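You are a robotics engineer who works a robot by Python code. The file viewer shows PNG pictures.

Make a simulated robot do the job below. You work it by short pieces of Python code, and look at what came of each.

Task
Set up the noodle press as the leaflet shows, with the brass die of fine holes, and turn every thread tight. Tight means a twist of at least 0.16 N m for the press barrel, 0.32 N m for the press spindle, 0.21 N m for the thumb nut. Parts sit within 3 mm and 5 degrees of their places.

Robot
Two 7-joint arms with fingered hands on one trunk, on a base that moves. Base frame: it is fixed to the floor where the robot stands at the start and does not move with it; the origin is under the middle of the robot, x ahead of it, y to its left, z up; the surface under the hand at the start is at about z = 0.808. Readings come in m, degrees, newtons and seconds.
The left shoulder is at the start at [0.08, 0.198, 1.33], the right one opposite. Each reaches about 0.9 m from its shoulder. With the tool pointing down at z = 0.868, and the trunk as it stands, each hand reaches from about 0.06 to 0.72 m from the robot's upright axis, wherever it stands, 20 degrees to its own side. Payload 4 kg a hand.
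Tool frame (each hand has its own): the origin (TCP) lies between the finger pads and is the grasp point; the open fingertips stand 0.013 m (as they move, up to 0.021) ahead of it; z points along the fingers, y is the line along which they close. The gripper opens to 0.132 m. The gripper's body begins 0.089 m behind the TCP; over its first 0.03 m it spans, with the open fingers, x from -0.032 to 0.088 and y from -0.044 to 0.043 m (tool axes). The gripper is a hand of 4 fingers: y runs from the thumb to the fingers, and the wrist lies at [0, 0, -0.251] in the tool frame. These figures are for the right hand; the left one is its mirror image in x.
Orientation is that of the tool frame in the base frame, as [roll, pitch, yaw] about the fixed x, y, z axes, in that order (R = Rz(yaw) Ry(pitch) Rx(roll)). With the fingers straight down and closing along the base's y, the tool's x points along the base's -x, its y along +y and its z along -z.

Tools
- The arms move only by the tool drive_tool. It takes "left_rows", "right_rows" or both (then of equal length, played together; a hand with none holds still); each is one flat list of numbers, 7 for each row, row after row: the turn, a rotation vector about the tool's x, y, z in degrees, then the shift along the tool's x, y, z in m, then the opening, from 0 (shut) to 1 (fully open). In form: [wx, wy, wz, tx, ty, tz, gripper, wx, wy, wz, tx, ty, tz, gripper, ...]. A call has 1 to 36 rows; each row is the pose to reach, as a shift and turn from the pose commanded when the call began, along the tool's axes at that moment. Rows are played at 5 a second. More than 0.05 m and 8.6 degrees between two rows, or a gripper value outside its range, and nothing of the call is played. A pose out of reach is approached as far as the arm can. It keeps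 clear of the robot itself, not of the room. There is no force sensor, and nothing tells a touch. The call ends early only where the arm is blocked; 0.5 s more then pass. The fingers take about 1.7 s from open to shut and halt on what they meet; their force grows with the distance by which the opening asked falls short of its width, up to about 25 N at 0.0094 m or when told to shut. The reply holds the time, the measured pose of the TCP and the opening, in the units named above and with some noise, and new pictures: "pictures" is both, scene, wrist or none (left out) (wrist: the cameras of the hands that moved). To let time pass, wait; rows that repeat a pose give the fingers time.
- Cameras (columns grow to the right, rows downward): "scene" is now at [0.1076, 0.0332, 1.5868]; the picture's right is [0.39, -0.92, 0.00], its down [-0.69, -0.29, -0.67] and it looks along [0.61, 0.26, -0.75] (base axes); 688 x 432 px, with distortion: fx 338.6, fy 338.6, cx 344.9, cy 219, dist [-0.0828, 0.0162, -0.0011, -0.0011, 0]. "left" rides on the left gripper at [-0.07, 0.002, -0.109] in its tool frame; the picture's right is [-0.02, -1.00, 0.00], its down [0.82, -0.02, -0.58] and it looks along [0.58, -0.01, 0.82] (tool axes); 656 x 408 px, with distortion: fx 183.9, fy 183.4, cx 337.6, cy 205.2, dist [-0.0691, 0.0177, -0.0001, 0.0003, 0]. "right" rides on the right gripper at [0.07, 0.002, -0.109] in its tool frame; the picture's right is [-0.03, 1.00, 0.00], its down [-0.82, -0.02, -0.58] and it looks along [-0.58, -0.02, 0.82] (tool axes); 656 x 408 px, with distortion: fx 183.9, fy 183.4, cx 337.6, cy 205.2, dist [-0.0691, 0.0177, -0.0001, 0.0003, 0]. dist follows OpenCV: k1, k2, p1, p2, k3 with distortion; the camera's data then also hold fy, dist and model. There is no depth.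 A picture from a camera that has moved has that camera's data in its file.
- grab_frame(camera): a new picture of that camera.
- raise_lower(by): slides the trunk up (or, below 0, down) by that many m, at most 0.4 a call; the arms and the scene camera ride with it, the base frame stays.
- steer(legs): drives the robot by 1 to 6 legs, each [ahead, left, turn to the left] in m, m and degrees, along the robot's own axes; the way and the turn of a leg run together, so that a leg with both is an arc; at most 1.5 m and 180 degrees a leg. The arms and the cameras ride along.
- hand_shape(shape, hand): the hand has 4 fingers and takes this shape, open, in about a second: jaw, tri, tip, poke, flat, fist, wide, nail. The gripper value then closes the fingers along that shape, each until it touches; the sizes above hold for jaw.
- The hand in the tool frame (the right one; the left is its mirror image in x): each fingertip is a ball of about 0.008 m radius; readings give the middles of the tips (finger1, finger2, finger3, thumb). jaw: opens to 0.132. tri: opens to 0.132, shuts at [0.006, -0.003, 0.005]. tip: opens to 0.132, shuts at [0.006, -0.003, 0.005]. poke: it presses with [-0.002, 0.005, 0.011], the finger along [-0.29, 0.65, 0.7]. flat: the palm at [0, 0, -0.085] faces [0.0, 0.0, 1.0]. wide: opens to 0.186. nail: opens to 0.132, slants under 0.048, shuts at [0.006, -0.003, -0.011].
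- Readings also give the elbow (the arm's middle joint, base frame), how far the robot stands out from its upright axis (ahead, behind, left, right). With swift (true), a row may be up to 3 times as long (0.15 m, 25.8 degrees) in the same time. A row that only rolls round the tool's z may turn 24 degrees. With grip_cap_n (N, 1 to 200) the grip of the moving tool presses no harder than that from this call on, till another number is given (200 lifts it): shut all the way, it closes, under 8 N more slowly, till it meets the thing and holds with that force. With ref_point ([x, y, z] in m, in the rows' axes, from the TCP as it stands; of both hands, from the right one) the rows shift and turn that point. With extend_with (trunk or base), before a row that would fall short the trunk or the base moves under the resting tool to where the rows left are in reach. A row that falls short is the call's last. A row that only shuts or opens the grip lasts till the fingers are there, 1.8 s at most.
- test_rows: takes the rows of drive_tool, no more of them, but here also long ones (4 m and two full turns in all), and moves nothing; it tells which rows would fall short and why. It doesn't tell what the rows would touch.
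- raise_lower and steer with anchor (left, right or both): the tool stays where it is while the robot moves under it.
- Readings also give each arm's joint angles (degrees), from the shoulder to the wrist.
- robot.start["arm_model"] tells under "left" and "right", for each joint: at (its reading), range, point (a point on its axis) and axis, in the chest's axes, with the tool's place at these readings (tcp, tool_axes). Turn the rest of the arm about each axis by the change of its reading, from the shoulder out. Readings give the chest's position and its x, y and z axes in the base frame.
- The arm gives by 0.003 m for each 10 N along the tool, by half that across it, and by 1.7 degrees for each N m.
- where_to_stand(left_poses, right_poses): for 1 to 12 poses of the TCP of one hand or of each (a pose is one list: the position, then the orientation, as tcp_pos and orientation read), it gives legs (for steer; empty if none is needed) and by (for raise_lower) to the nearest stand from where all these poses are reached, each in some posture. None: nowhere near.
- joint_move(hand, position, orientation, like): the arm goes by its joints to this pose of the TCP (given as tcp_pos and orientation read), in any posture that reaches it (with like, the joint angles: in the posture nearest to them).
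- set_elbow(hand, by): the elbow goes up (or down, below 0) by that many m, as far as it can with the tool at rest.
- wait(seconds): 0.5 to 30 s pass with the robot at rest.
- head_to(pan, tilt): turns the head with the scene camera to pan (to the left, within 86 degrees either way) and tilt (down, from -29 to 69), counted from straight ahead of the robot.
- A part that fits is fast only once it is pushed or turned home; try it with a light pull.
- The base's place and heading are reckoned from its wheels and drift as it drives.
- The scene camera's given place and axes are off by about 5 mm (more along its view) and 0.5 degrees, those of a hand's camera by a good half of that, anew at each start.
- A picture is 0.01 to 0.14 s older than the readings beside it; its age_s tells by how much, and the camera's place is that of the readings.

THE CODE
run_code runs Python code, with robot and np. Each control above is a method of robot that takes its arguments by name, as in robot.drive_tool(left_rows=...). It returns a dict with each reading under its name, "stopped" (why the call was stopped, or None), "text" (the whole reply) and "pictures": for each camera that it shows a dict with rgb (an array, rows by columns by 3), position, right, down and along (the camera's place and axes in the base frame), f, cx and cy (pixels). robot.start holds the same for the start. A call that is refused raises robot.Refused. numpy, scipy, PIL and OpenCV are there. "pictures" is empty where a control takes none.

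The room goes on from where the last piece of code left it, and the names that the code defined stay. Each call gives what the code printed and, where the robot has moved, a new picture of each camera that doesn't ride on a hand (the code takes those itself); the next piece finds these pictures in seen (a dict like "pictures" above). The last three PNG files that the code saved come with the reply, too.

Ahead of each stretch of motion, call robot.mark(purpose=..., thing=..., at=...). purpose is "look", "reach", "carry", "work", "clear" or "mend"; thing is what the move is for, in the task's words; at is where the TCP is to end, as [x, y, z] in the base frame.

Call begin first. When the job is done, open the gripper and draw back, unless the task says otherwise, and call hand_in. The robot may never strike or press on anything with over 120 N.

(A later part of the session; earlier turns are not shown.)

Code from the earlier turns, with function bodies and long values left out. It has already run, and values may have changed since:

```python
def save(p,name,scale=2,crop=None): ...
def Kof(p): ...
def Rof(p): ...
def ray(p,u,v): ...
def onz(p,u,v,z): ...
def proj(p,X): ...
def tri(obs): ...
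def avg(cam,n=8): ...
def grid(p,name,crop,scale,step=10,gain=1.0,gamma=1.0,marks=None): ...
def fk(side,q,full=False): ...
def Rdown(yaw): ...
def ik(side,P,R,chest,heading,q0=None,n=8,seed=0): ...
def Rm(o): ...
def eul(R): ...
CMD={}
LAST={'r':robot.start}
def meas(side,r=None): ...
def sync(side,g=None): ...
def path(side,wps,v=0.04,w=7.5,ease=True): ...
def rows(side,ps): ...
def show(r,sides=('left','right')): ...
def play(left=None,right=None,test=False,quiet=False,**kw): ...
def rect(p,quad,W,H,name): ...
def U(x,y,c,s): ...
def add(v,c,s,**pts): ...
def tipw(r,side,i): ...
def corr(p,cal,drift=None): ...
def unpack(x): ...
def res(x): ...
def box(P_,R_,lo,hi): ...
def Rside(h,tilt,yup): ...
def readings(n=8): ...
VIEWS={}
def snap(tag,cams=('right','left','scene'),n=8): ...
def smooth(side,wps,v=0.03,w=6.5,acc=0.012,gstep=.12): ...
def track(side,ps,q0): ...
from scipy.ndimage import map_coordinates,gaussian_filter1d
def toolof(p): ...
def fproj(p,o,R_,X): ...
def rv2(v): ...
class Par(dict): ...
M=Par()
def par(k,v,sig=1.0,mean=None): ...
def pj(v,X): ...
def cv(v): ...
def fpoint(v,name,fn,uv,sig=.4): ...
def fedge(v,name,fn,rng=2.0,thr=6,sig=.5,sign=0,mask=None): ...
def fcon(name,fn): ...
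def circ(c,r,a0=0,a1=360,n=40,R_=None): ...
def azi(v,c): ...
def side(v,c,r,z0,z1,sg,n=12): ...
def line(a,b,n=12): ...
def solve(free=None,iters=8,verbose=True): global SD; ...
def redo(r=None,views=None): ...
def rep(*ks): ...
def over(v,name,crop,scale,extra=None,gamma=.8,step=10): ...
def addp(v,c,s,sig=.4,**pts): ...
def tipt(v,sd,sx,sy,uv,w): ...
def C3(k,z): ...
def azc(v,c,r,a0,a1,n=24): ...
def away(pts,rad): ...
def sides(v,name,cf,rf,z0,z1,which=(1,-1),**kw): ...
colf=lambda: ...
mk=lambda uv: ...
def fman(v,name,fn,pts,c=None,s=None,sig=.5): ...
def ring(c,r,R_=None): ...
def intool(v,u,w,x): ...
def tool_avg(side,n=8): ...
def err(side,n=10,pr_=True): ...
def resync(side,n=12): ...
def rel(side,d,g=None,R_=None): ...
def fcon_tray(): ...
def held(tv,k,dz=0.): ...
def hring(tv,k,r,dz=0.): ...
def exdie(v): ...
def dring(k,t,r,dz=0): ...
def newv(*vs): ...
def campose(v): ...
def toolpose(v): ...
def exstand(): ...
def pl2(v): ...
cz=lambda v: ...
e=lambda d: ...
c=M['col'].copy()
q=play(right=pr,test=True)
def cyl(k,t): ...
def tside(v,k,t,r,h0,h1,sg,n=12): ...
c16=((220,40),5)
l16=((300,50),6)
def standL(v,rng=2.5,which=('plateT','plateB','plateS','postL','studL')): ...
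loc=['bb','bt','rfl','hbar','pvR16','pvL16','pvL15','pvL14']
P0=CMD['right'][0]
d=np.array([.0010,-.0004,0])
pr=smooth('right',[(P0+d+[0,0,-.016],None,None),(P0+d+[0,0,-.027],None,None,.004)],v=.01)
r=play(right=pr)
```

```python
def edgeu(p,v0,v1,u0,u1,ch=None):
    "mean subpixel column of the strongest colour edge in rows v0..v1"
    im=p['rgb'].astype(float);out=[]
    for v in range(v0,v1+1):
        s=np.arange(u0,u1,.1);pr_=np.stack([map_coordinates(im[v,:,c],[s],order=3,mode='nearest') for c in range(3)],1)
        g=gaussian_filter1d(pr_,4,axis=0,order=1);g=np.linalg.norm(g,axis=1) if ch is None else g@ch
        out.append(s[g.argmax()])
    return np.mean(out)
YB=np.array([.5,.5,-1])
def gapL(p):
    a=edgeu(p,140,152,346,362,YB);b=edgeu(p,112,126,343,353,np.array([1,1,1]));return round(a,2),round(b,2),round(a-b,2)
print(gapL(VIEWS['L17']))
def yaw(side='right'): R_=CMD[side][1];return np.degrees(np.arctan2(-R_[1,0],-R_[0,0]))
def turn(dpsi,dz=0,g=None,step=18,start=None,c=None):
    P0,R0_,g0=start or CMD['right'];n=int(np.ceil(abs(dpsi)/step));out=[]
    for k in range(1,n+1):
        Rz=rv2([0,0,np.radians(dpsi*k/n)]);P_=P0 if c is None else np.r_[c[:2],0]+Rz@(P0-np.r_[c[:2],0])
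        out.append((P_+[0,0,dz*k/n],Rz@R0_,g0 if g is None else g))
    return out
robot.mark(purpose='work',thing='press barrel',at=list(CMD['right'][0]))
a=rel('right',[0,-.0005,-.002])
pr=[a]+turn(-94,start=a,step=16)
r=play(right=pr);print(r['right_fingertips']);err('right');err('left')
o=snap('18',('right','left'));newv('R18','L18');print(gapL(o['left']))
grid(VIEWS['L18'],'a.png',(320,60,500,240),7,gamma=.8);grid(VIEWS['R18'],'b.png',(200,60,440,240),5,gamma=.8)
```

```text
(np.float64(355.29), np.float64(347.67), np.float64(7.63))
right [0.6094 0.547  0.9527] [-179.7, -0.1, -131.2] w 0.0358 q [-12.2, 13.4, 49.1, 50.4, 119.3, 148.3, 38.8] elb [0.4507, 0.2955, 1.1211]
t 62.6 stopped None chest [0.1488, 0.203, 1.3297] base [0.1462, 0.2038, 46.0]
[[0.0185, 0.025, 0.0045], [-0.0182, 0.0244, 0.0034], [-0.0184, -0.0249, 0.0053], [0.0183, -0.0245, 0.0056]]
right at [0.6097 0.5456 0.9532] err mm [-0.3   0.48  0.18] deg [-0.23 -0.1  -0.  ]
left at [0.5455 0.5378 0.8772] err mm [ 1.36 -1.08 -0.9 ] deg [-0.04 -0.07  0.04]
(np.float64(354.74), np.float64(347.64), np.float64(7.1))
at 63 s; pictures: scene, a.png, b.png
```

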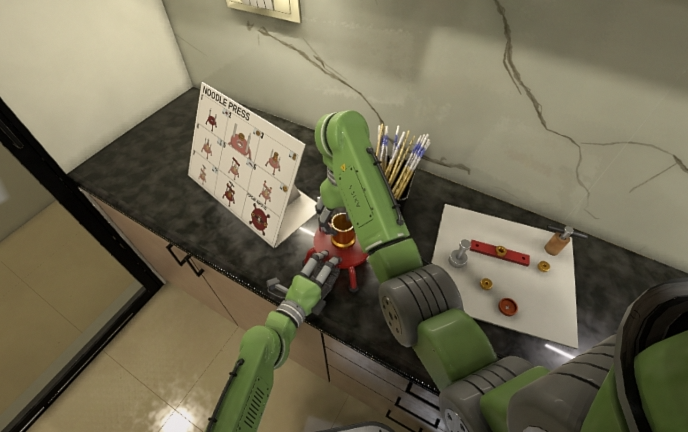

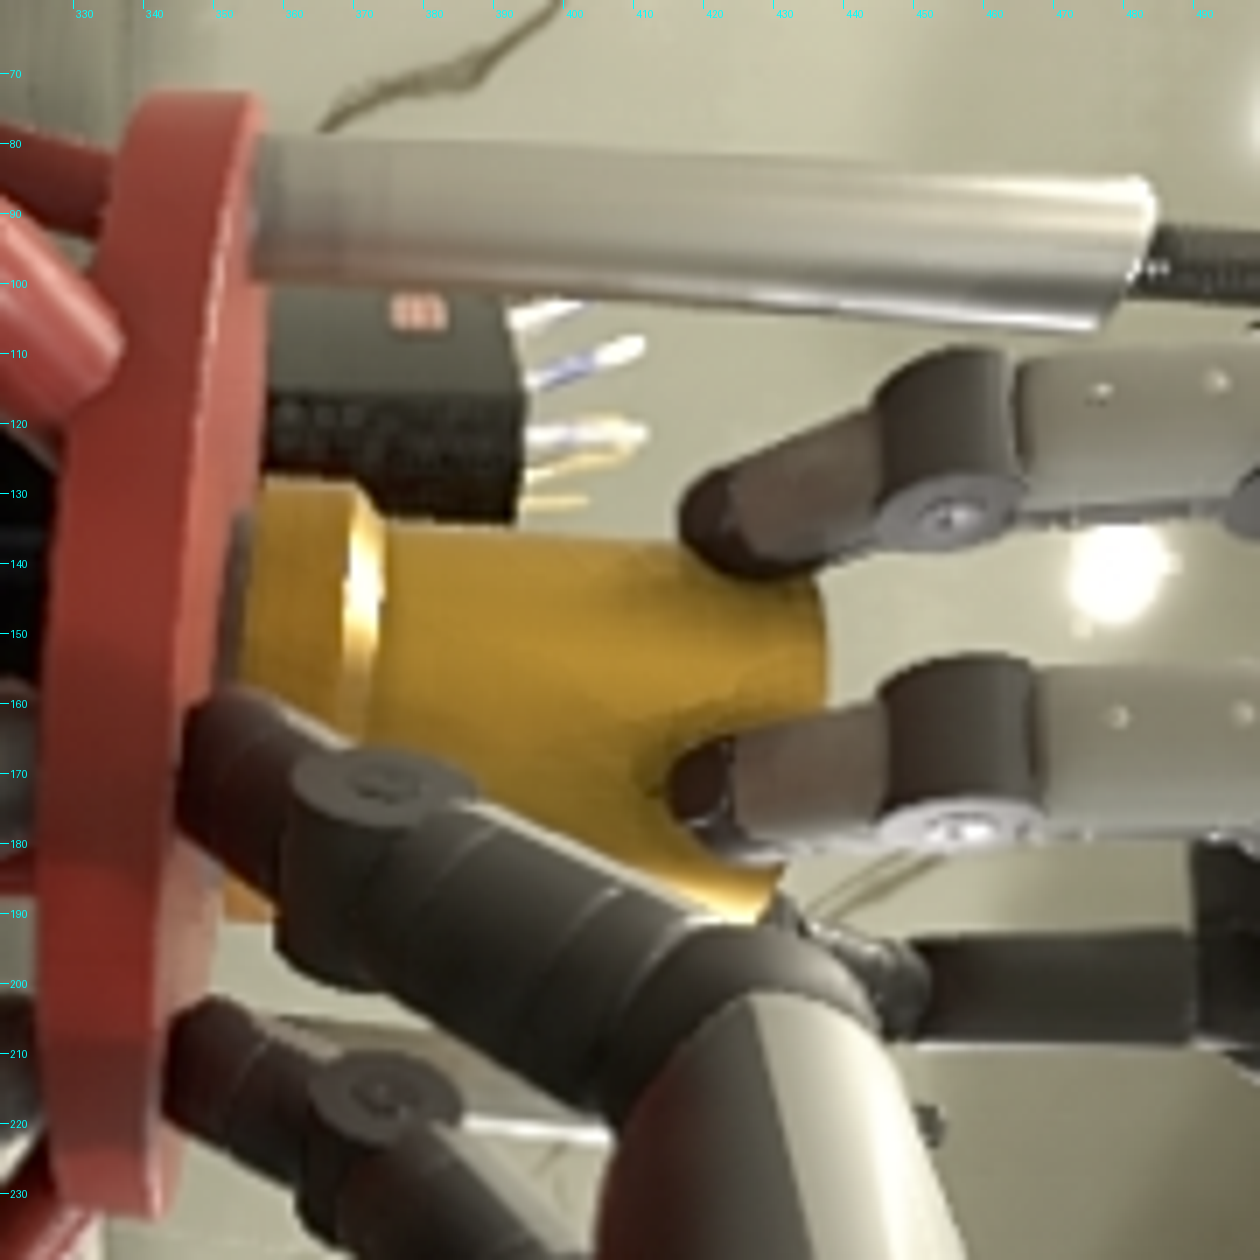

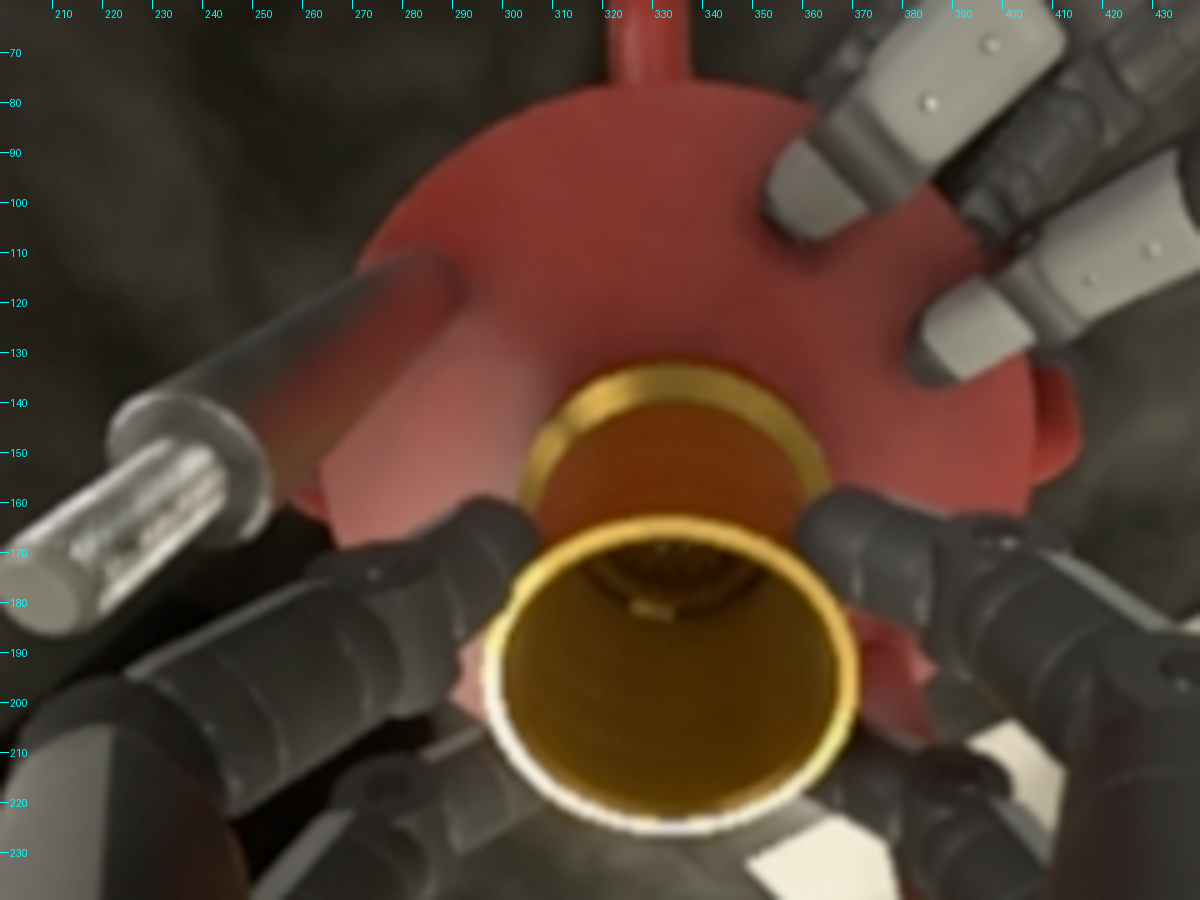

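```python
def stroke(psi0,psi1,gopen,gshut,dz=0.,cap=None,P_=None,step=20,wstep=18):
    P0,R0_,g0=CMD['right'];Pn=P0 if P_ is None else np.array(P_,float)
    pr=[(P0,R0_,gopen)]
    back=psi0-(yaw() if YAW[0] is None else YAW[0])
    n=int(np.ceil(abs(back)/step))
    for k in range(1,n+1): pr.append((P0,rv2([0,0,np.radians(back*k/n)])@R0_,gopen))
    if P_ is not None and np.linalg.norm(Pn-P0)>1e-5: pr.append((Pn,pr[-1][1],gopen))
    pr.append((Pn,pr[-1][1],gshut))
    pr+=turn(psi1-psi0,dz=dz,start=pr[-1],step=wstep)
    YAW[0]=psi1
    return play(right=pr,quiet=True,**({'grip_cap_n':cap} if cap else {}))
YAW=[yaw()];print(YAW)
prev=gapL(VIEWS['L18'])[2]
for i in range(3):
    r=stroke(145,47,.40,.2,cap=10)
    e,a=err('right',4,False);p=snap('t',('left',),4)['left'];g=gapL(p)
    print(i,r['time_s'],r['stopped'],'w',r['right_gripper_width'],r['right_orientation'],'err',e.round(1),a.round(2),'gap',g,'q',r['right_joint angles'])
    if r['stopped'] or prev-g[2]<.25 or a[2]>.45: break
    prev=g[2]
grid(p,'a.png',(320,60,500,240),6,gamma=.8)
```

```text
[np.float64(49.00000000000001)]
0 67.2 None w 0.0387 [-179.9, -0.2, -133.1] err [-1.8  0.4 -1.6] [-0.01  0.16 -0.19] gap (np.float64(354.13), np.float64(347.59), np.float64(6.54)) q [-12.1, 13.8, 46.5, 52.3, 119.8, 148.0, 41.1]
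1 72.1 None w 0.034 [-180.0, -0.3, -133.2] err [-1.6  0.8 -2.6] [-0.24  0.32 -0.26] gap (np.float64(353.61), np.float64(347.63), np.float64(5.98)) q [-12.1, 13.9, 46.7, 51.7, 120.3, 147.5, 41.7]
2 76.7 None w 0.0385 [-179.9, -0.1, -133.2] err [-1.8  0.9 -1.6] [-0.08  0.   -0.23] gap (np.float64(353.18), np.float64(347.85), np.float64(5.33)) q [-12.1, 13.6, 46.7, 52.3, 120.1, 147.6, 41.5]
at 77 s; pictures: scene, a.png
```

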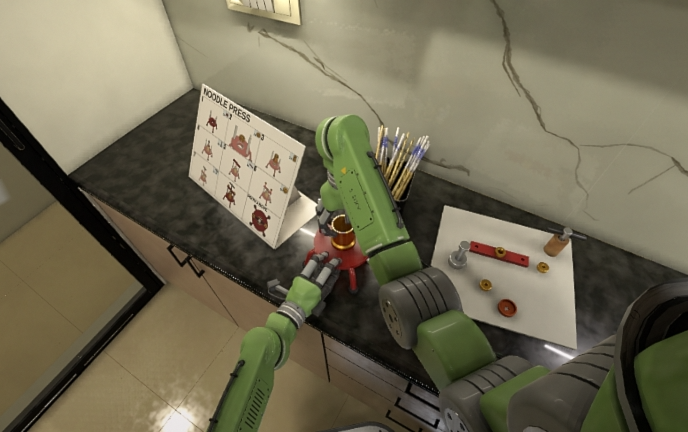

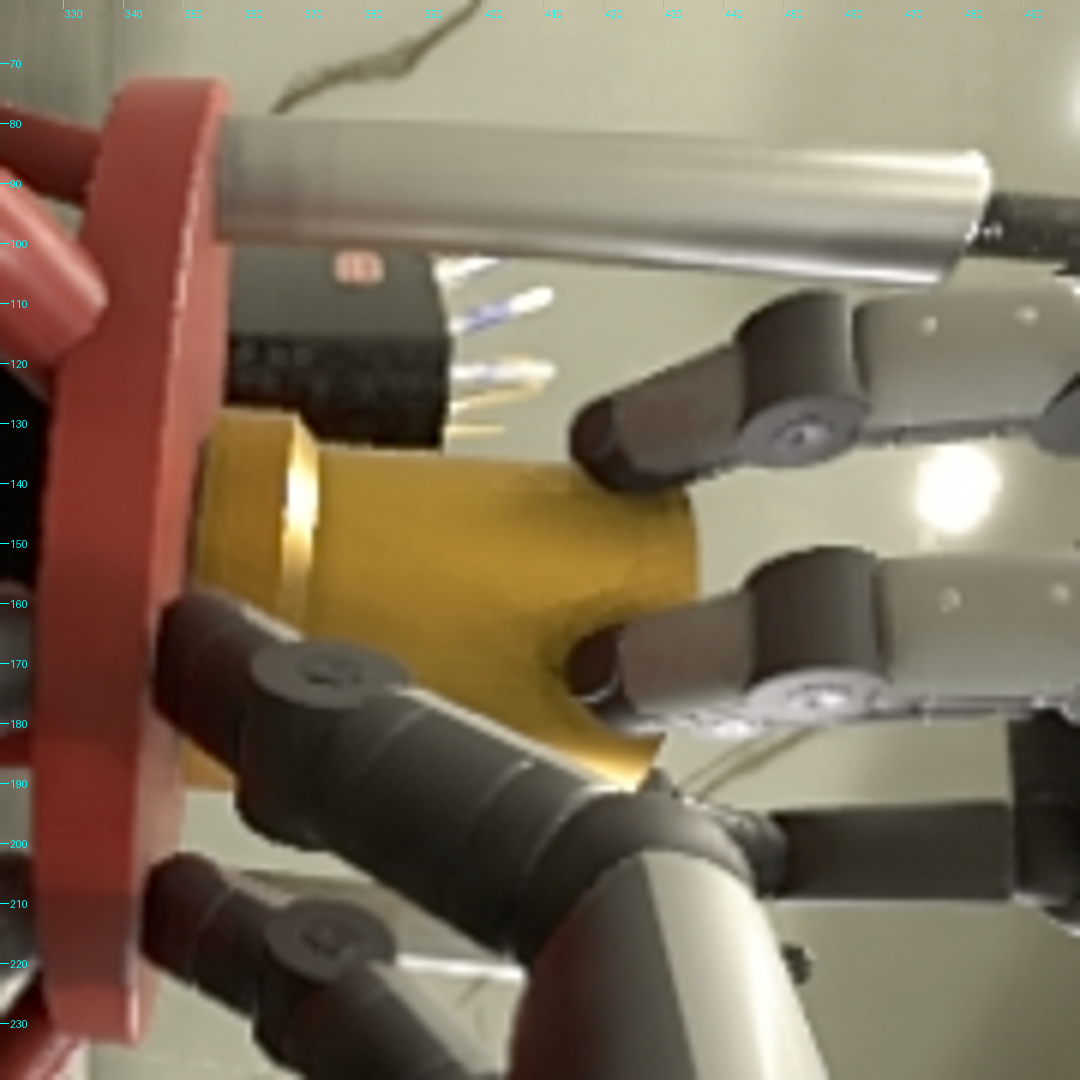

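```python
prev=g[2]
for i in range(5):
    r=stroke(145,47,.40,.2,cap=10)
    e,a=err('right',4,False);el,al=err('left',4,False);p=snap('t',('left',),4)['left'];g=gapL(p)
    print(i,r['time_s'],r['stopped'],'w',r['right_gripper_width'],r['right_orientation'],r['left_orientation'],'err',e.round(1),a.round(2),'L',el.round(1),al.round(2),'gap',np.array(g),'q',r['right_joint angles'])
    if r['stopped'] or prev-g[2]<.3 or a[2]>.15: break
    prev=g[2]
print(r['right_fingertips'])
grid(p,'a.png',(320,60,500,240),6,gamma=.8)
```

```text
0 81.6 None w 0.0391 [-179.8, -0.1, -133.3] [-98.0, 0.2, -83.3] err [-1.5  1.  -2.8] [-0.24  0.03 -0.43] L [ 0.9 -0.6 -0.9] [ 0.07 -0.13  0.03] gap [352.61 347.76   4.85] q [-12.2, 13.8, 46.5, 52.1, 120.1, 147.4, 42.0]
1 86.3 None w 0.0381 [-179.8, -0.1, -133.1] [-98.0, 0.1, -83.3] err [-1.5  1.2 -3.3] [-0.16  0.17 -0.14] L [ 0.8 -0.5 -0.8] [ 0.04 -0.15  0.01] gap [352.64 347.79   4.85] q [-12.2, 13.7, 46.8, 51.9, 120.0, 147.7, 41.3]
[[0.0181, 0.025, 0.0047], [-0.0182, 0.0261, 0.0047], [-0.0181, -0.0262, 0.0056], [0.019, -0.0256, 0.0037]]
at 86 s; pictures: scene, a.png
```

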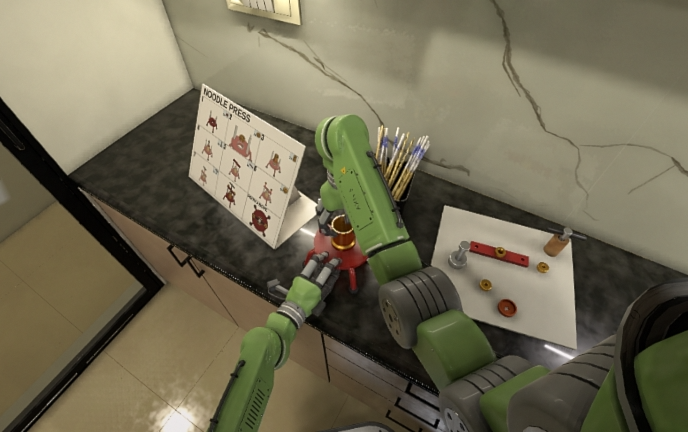

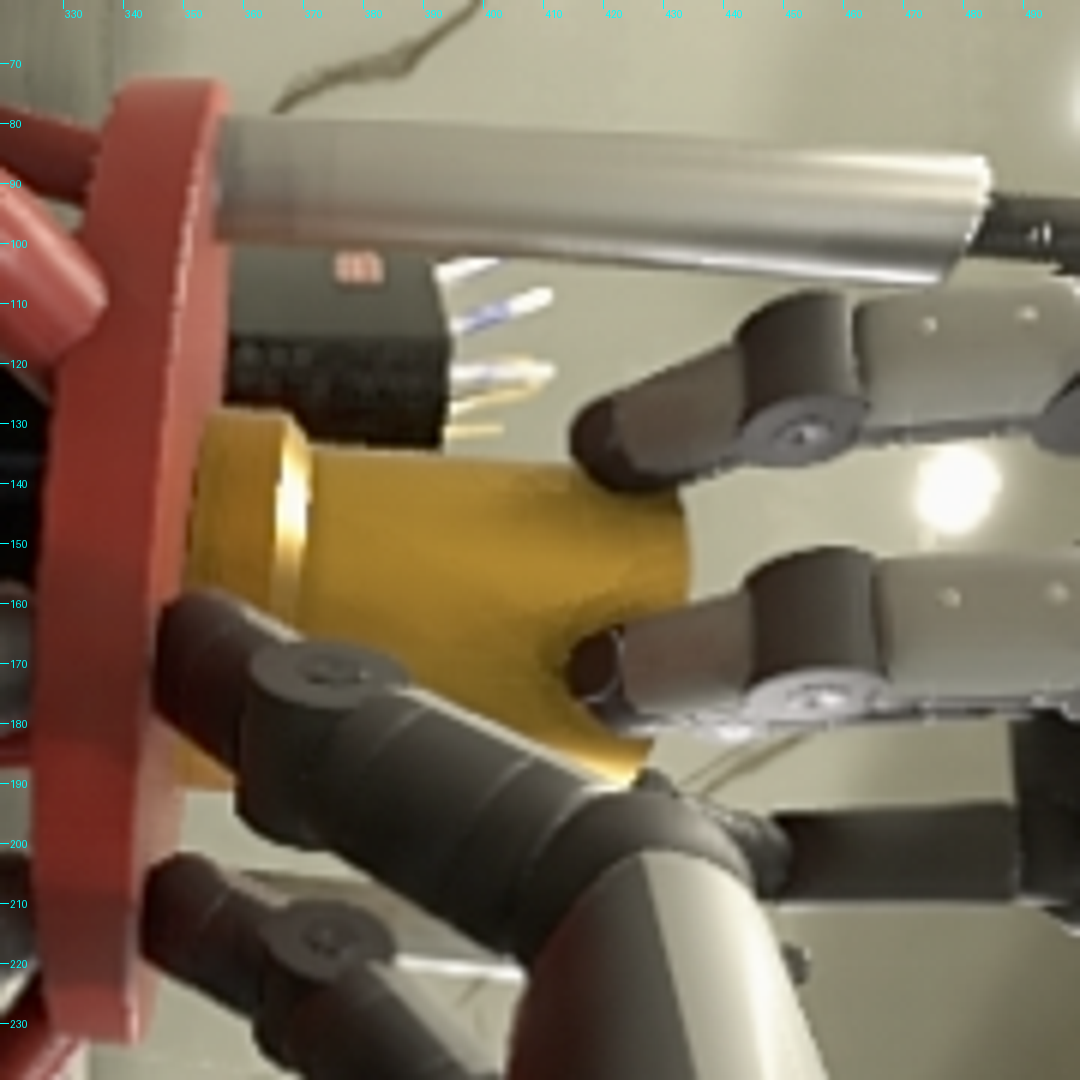

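```python
def topL(p): return edgeu(p,143,157,427,443,-YB)-edgeu(p,84,126,343,357,np.array([1,1,1]))*0
def ref_u(p): return edgeu(p,127,152,322,334,np.array([1,-.5,-.5]))
print([round(topL(q)-ref_u(q),2) for q in (VIEWS['L17'],VIEWS['L18'],p)])
prev=topL(p)-ref_u(p)
for i in range(4):
    r=stroke(145,47,.40,.2,cap=10,P_=CMD['right'][0]+[.0007,-.0005,-.0012 if i==0 else 0]*np.array(i==0))
    e,a=err('right',4,False);el,al=err('left',4,False);p=snap('t',('left',),4)['left'];t=topL(p)-ref_u(p)
    print(i,r['time_s'],r['stopped'],'w',r['right_gripper_width'],r['right_orientation'],r['left_orientation'],'err',e.round(1),a.round(2),'L',el.round(1),al.round(2),'gap',np.array(gapL(p)),'top',round(t,2),'q',r['right_joint angles'])
    if r['stopped'] or prev-t<.3 or a[2]>.15: break
    prev=t
print(r['right_fingertips'])
grid(p,'a.png',(320,60,500,240),6,gamma=.8)
```

```text
[np.float64(111.4), np.float64(110.31), np.float64(106.85)]
0 91.1 None w 0.0382 [-179.9, 0.0, -133.1] [-97.9, 0.2, -83.3] err [-1.8  1.8 -2. ] [-0.09 -0.02 -0.16] L [ 0.8 -0.6 -0.8] [ 0.09 -0.15  0.02] gap [350.9  347.61   3.29] top 106.57 q [-12.1, 14.3, 44.4, 54.3, 119.1, 148.8, 40.4]
[[0.0181, 0.025, 0.0047], [-0.0171, 0.0272, 0.0051], [-0.0181, -0.0262, 0.0056], [0.0187, -0.0237, 0.0045]]
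at 91 s; pictures: scene, a.png
```

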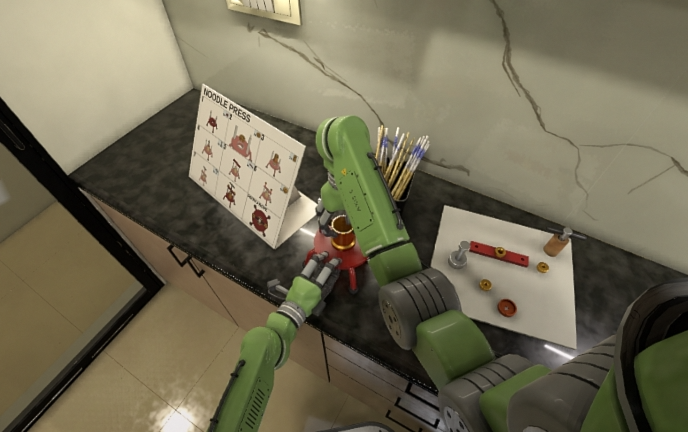

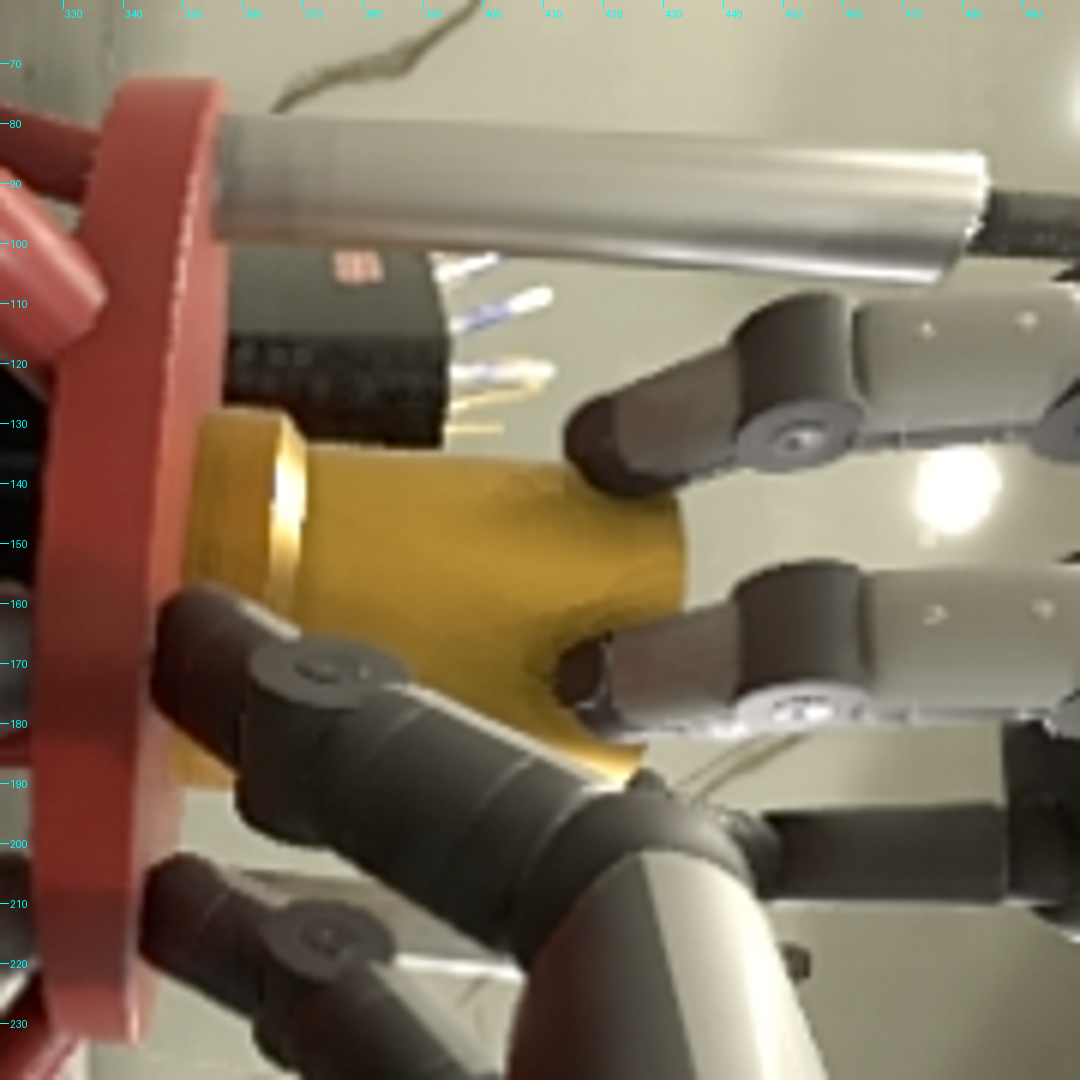

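```python
def stat(tag=''):
    r=LAST['r'];e,a=err('right',4,False);el,al=err('left',4,False)
    dy=(r['right_orientation'][2]+180-yaw()+180)%360-180
    print(tag,r['time_s'],r['stopped'],'w',r['right_gripper_width'],'dyaw',round(dy,2),'err',e.round(1),a.round(2),'L',el.round(1),al.round(2),'q',r['right_joint angles'],'tips',(np.array(r['right_fingertips'])*1000).round(1).tolist())
    return dy,a[2]
r=stroke(145,115,.40,.2,cap=10,wstep=10);stat()
o=snap('19',('right','left'),4);print(topL(o['left'])-ref_u(o['left']))
grid(o['left'],'a.png',(320,60,500,240),6,gamma=.8);grid(o['right'],'b.png',(240,60,440,240),6,gamma=.8)
```

```text
95.8 None w 0.0394 dyaw 0.6 err [-0.9  0.2 -1.1] [-0.23 -0.22  0.52] L [ 0.9 -0.7 -0.8] [ 0.1  -0.14  0.03] q [-12.1, 10.7, 55.2, 43.8, 124.7, 141.3, -22.4] tips [[17.4, 23.8, 3.9], [-18.4, 27.5, 3.8], [-17.3, -27.6, 4.3], [18.7, -23.7, 4.5]]
106.72666666666703
at 96 s; pictures: scene, a.png, b.png
```

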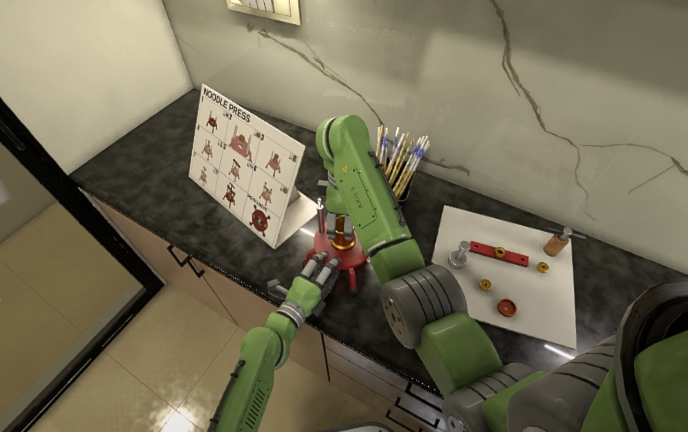

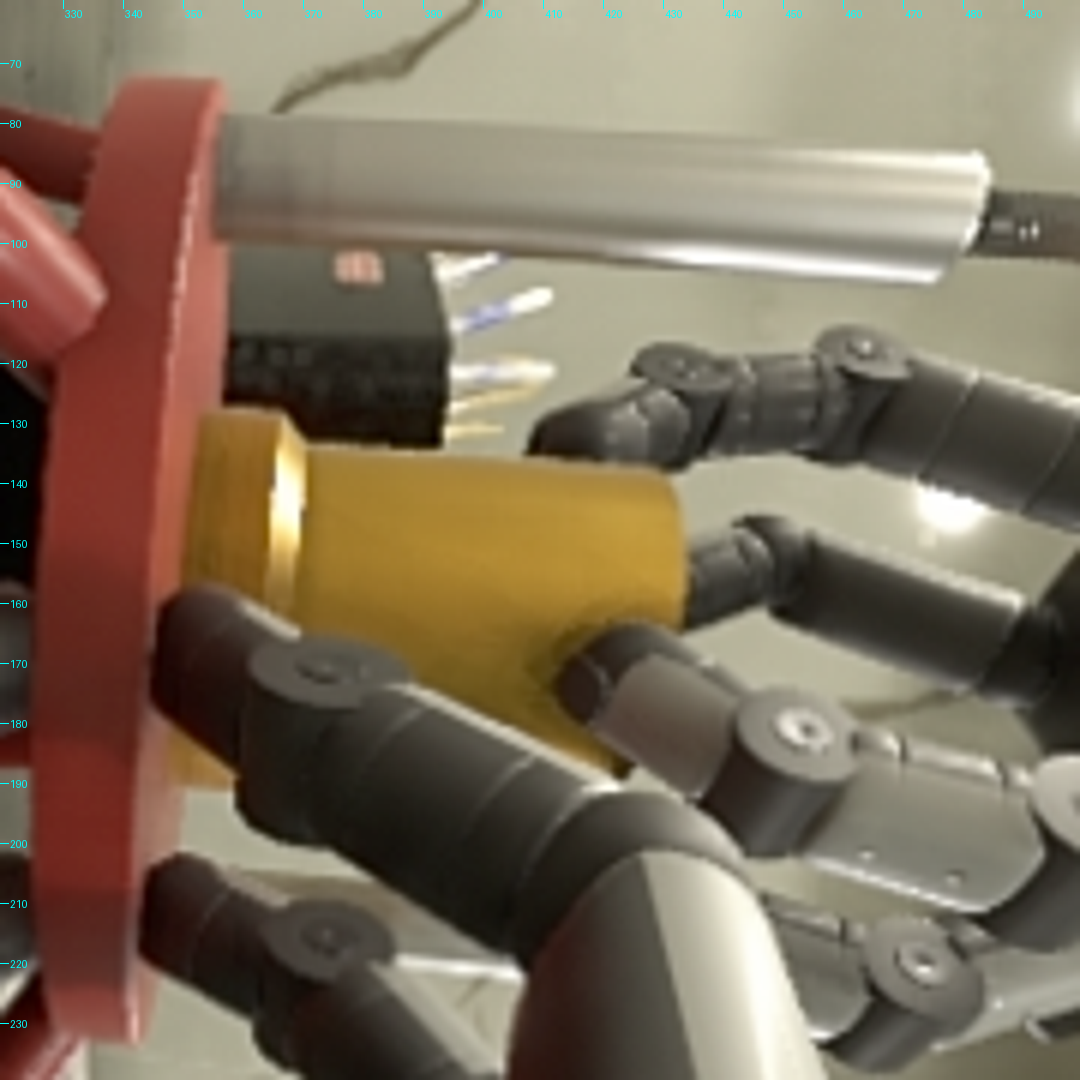

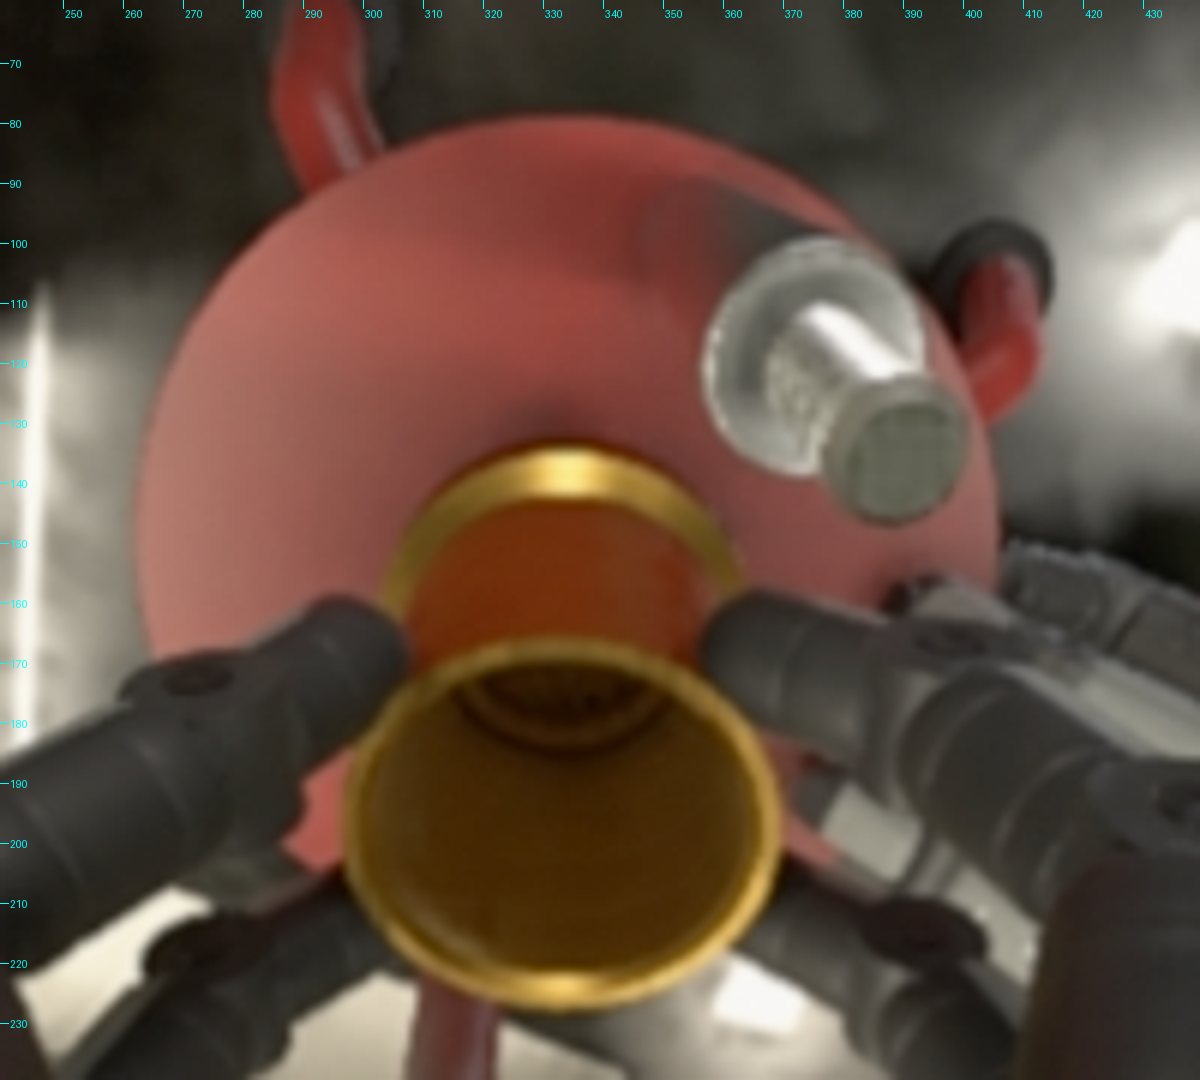

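```python
robot.mark(purpose='clear',thing='press barrel',at=[0.609,0.545,1.03])
r=play(right=[rel('right',[0,0,0],.40)],quiet=True);stat()
o=snap('20',('scene',),6)
grid(o['scene'],'a.png',(415,195,590,350),7,marks=pj('S20',[M[k] for k in ('pist','nut1','nut2','spin','boss','hL','hR')]))
grid(VIEWS['L7'],'b.png',(310,210,365,245),20);grid(VIEWS['L9'],'c.png',(310,210,365,245),20)
```

```text
97.2 None w 0.052 dyaw 0.2 err [-1.8  0.7 -1.1] [-0.32 -0.22  0.25] L [ 0.9 -0.5 -0.7] [ 0.02 -0.15  0.08] q [-12.0, 10.8, 55.2, 43.7, 124.6, 141.3, -22.2] tips [[17.6, 33.5, 5.5], [-18.1, 35.2, 3.9], [-17.4, -34.0, 4.5], [18.7, -34.3, 4.3]]
at 97 s; pictures: scene, a.png, b.png, c.png
```

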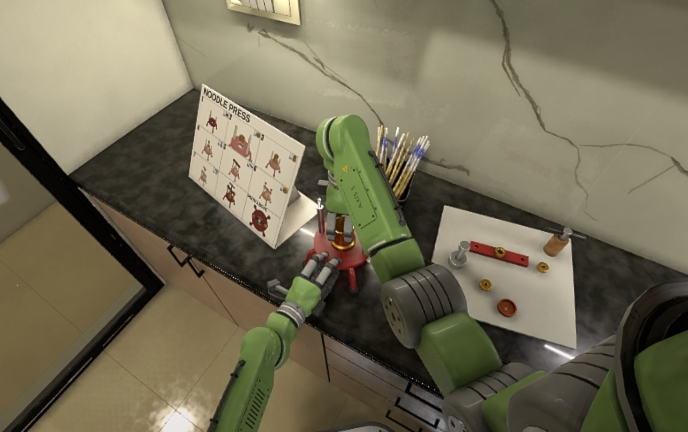

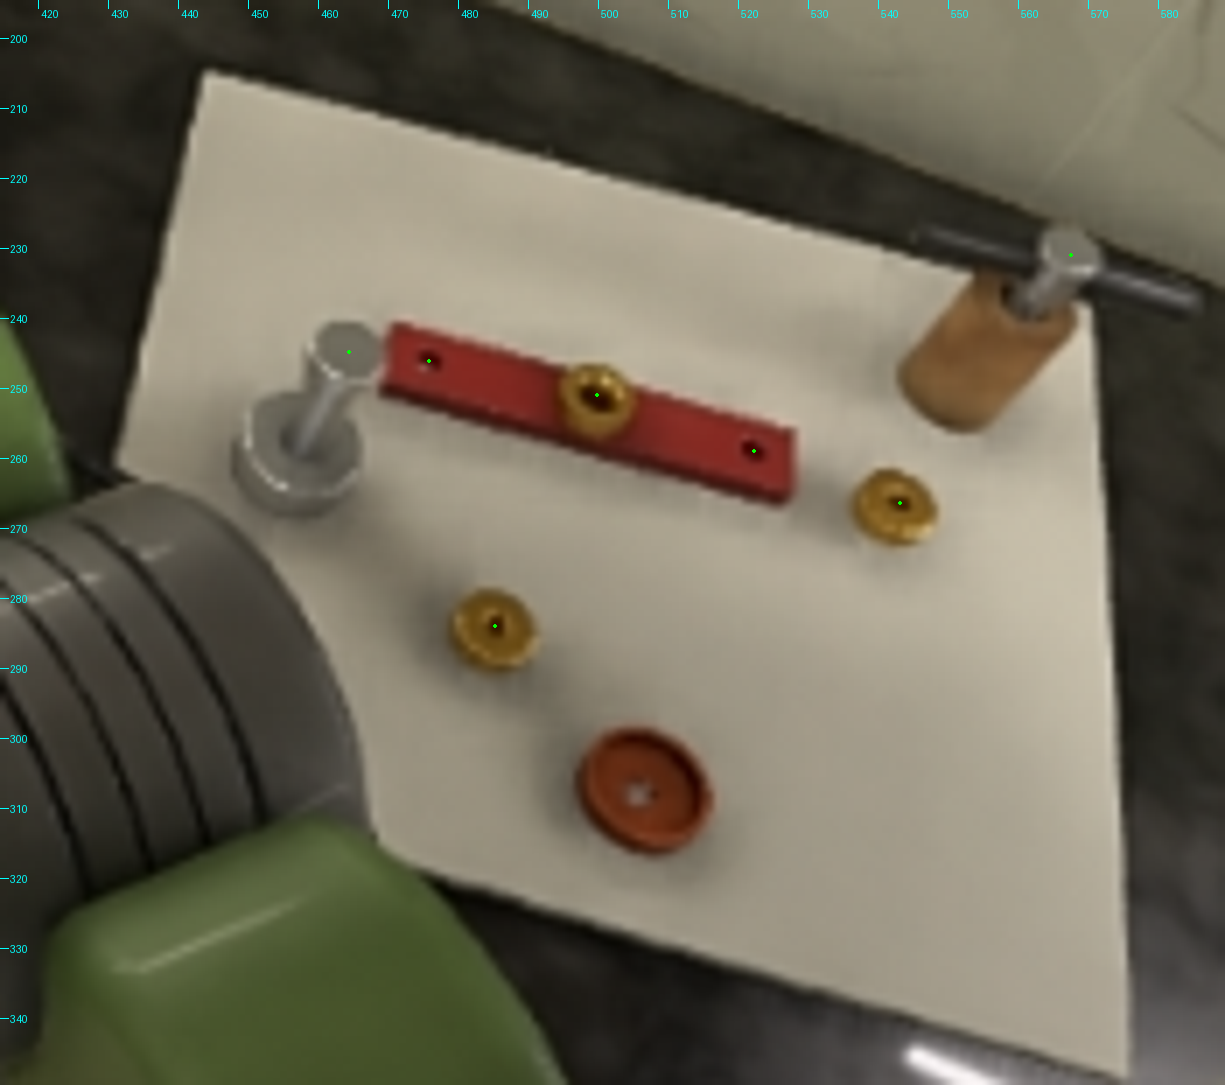

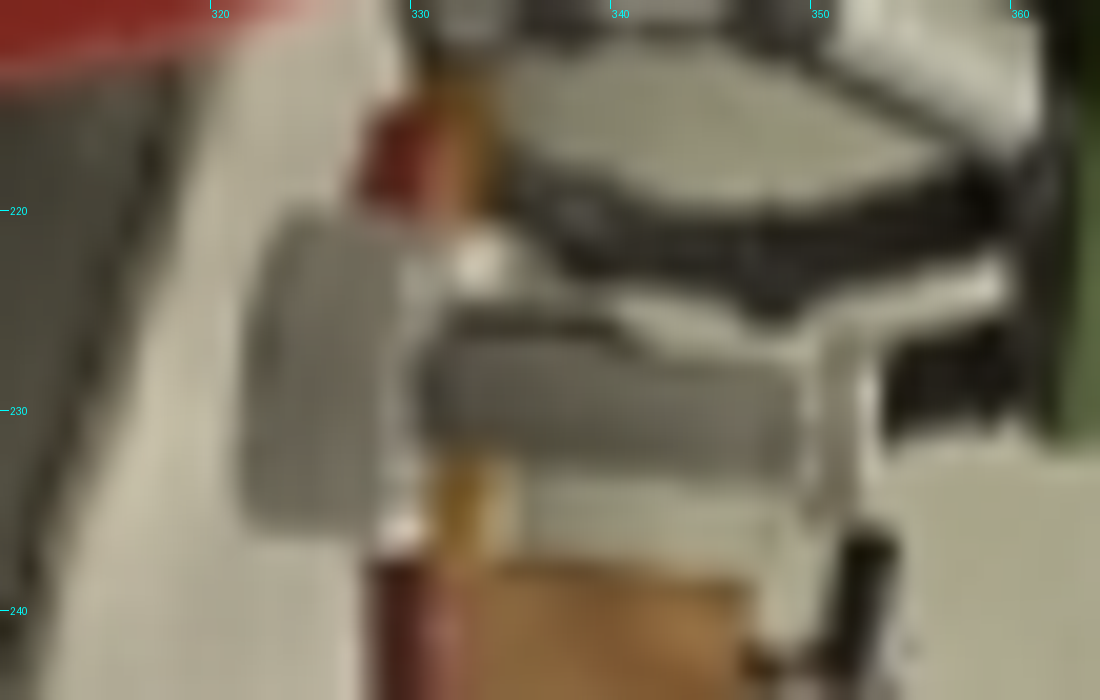

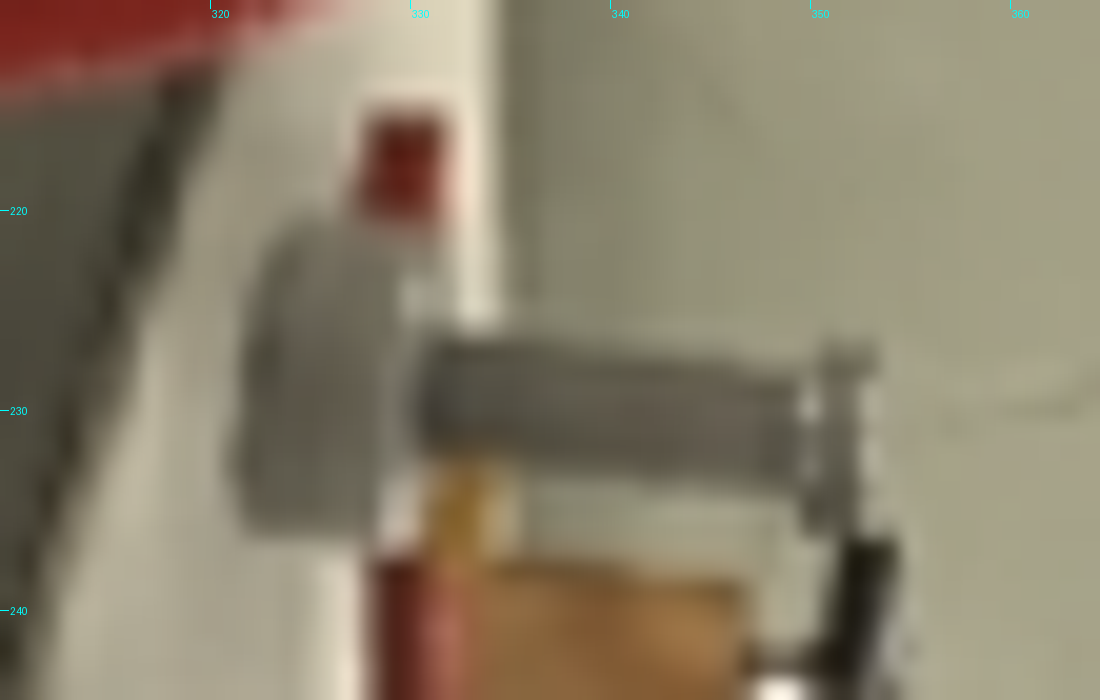

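```python
robot.mark(purpose='work',thing='press barrel',at=list(CMD['right'][0]))
a=rel('right',[0,0,0],0.1)
r=play(right=[a]+turn(-30,start=a,step=10),grip_cap_n=22,quiet=True);stat();YAW[0]=yaw()
o=snap('21',('left',),4);print(topL(o['left'])-ref_u(o['left']),yaw())
grid(o['left'],'a.png',(320,60,500,240),6,gamma=.8)
```

```text
99.1 None w 0.0319 dyaw 1.1 err [-1.2 -5.2 -2.3] [-0.38  0.24  1.13] L [ 0.2 -0.6  0.1] [-0.1  -0.2   0.17] q [-11.7, 12.1, 50.1, 49.0, 121.9, 145.3, 3.7] tips [[17.9, 18.8, 4.5], [-18.6, 30.1, 5.3], [-19.1, -27.1, 6.1], [19.0, -16.8, 2.8]]
109.75256410256515 85.00000000000001
at 99 s; pictures: scene, a.png
```

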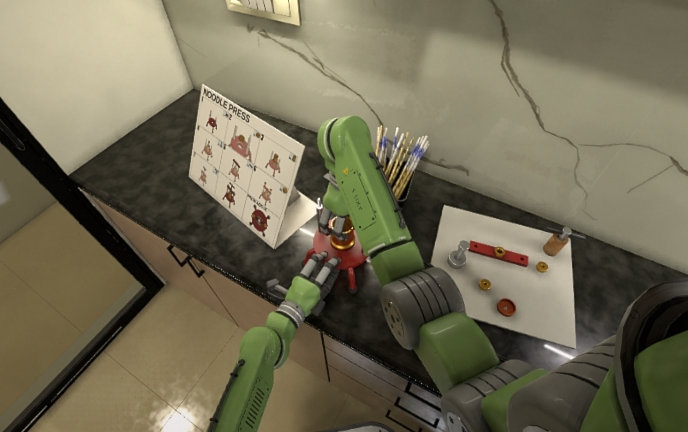

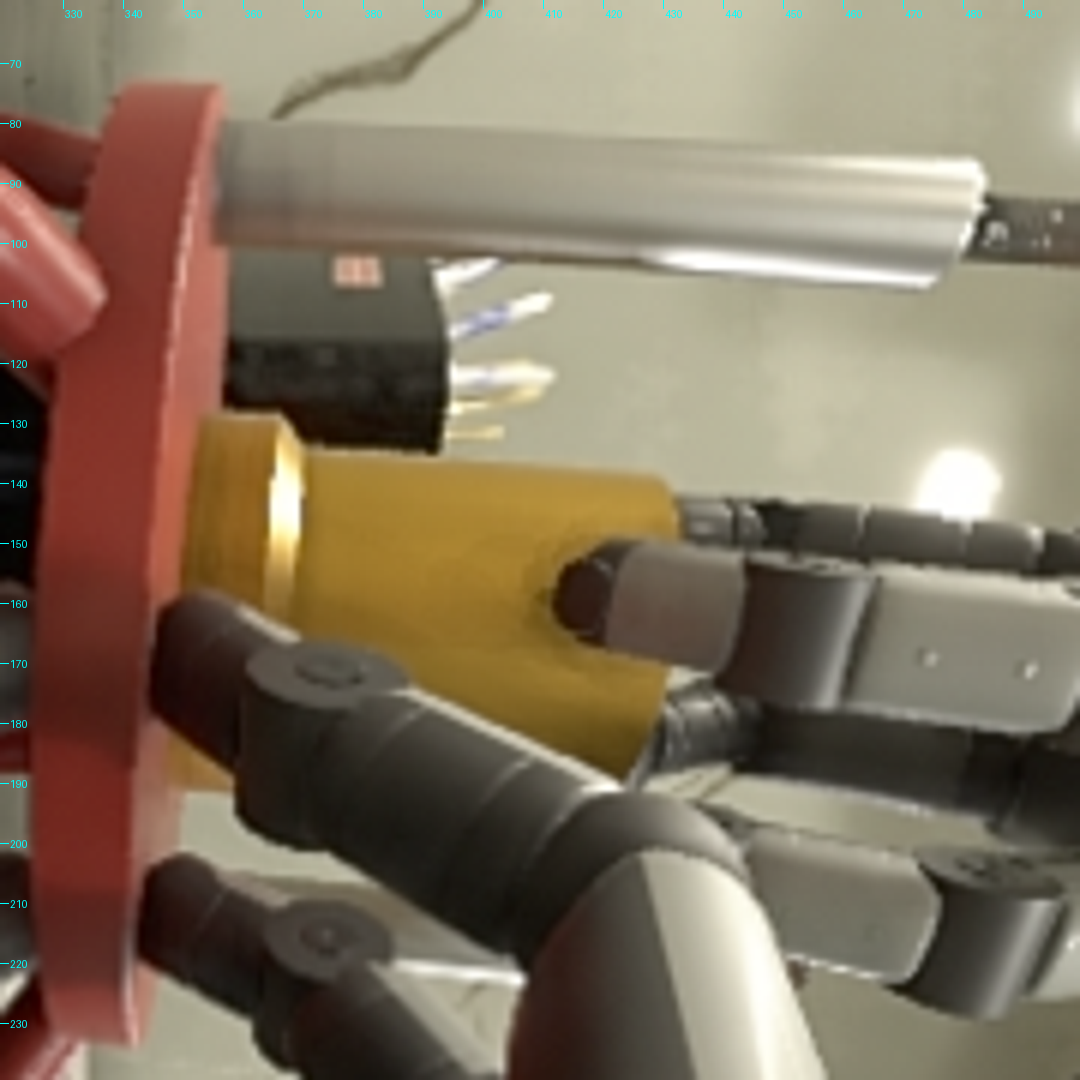

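```python
robot.mark(purpose='clear',thing='press barrel',at=[0.609,0.545,1.04])
r=play(right=[rel('right',[0,0,0],.40)],quiet=True);stat()
P0=CMD['right'][0];Q=M['pist'].copy()
robot.mark(purpose='reach',thing='piston',at=[Q[0],Q[1],0.9014])
pr=smooth('right',[(P0+[0,0,.02],None,None,.015),((P0[0],P0[1],1.03),None,None),((0.645,0.51,1.045),None,None),((0.72,0.40,1.02),Rdown(88),.34),((0.757,0.31,0.965),Rdown(90),.34),((Q[0],Q[1],0.935),None,None,.02)],v=.035)
q=play(right=pr,test=True)
if 'every row' in q['text']:
    r=play(right=pr);err('right')
    o=snap('22');newv('R22','L22')
    over('R22','a.png',(240,90,440,250),6,np.r_[circ(M['pist'],.0145,n=20),circ(C3('pist',.837),.022,n=20),M['hL'][None],M['nut1'][None]])
    over('L22','b.png',(300,50,540,270),5,exstand())
```

```text
100.5 None w 0.0529 dyaw 0.1 err [-1.1 -1.  -0.1] [-0.13 -0.07  0.06] L [ 0.2 -0.1  0.4] [-0.16 -0.26 -0.03] q [-11.9, 12.5, 49.9, 49.2, 121.8, 145.3, 4.8] tips [[17.5, 34.4, 5.1], [-17.7, 36.4, 5.8], [-18.5, -33.9, 5.2], [18.1, -34.3, 5.1]]
every row is in reach
right fingertips at the last pose, as now bent (base frame): [[0.729, 0.274, 0.929], [0.728, 0.31, 0.928], [0.798, 0.31, 0.929], [0.798, 0.274, 0.93]]
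right [0.7638 0.2909 0.9354] [-180.0, -0.2, -90.3] w 0.0448 q [23.9, -4.9, 67.1, 47.2, 125.4, 140.6, -32.0] elb [0.4841, 0.1794, 1.12]
t 104.1 stopped None chest [0.1488, 0.2023, 1.3362] base [0.1462, 0.2038, 46.0]
right at [0.7625 0.2902 0.9361] err mm [-0.26 -1.21  1.14] deg [-0.21  0.06 -0.37]
at 104 s; pictures: scene, a.png, b.png
```

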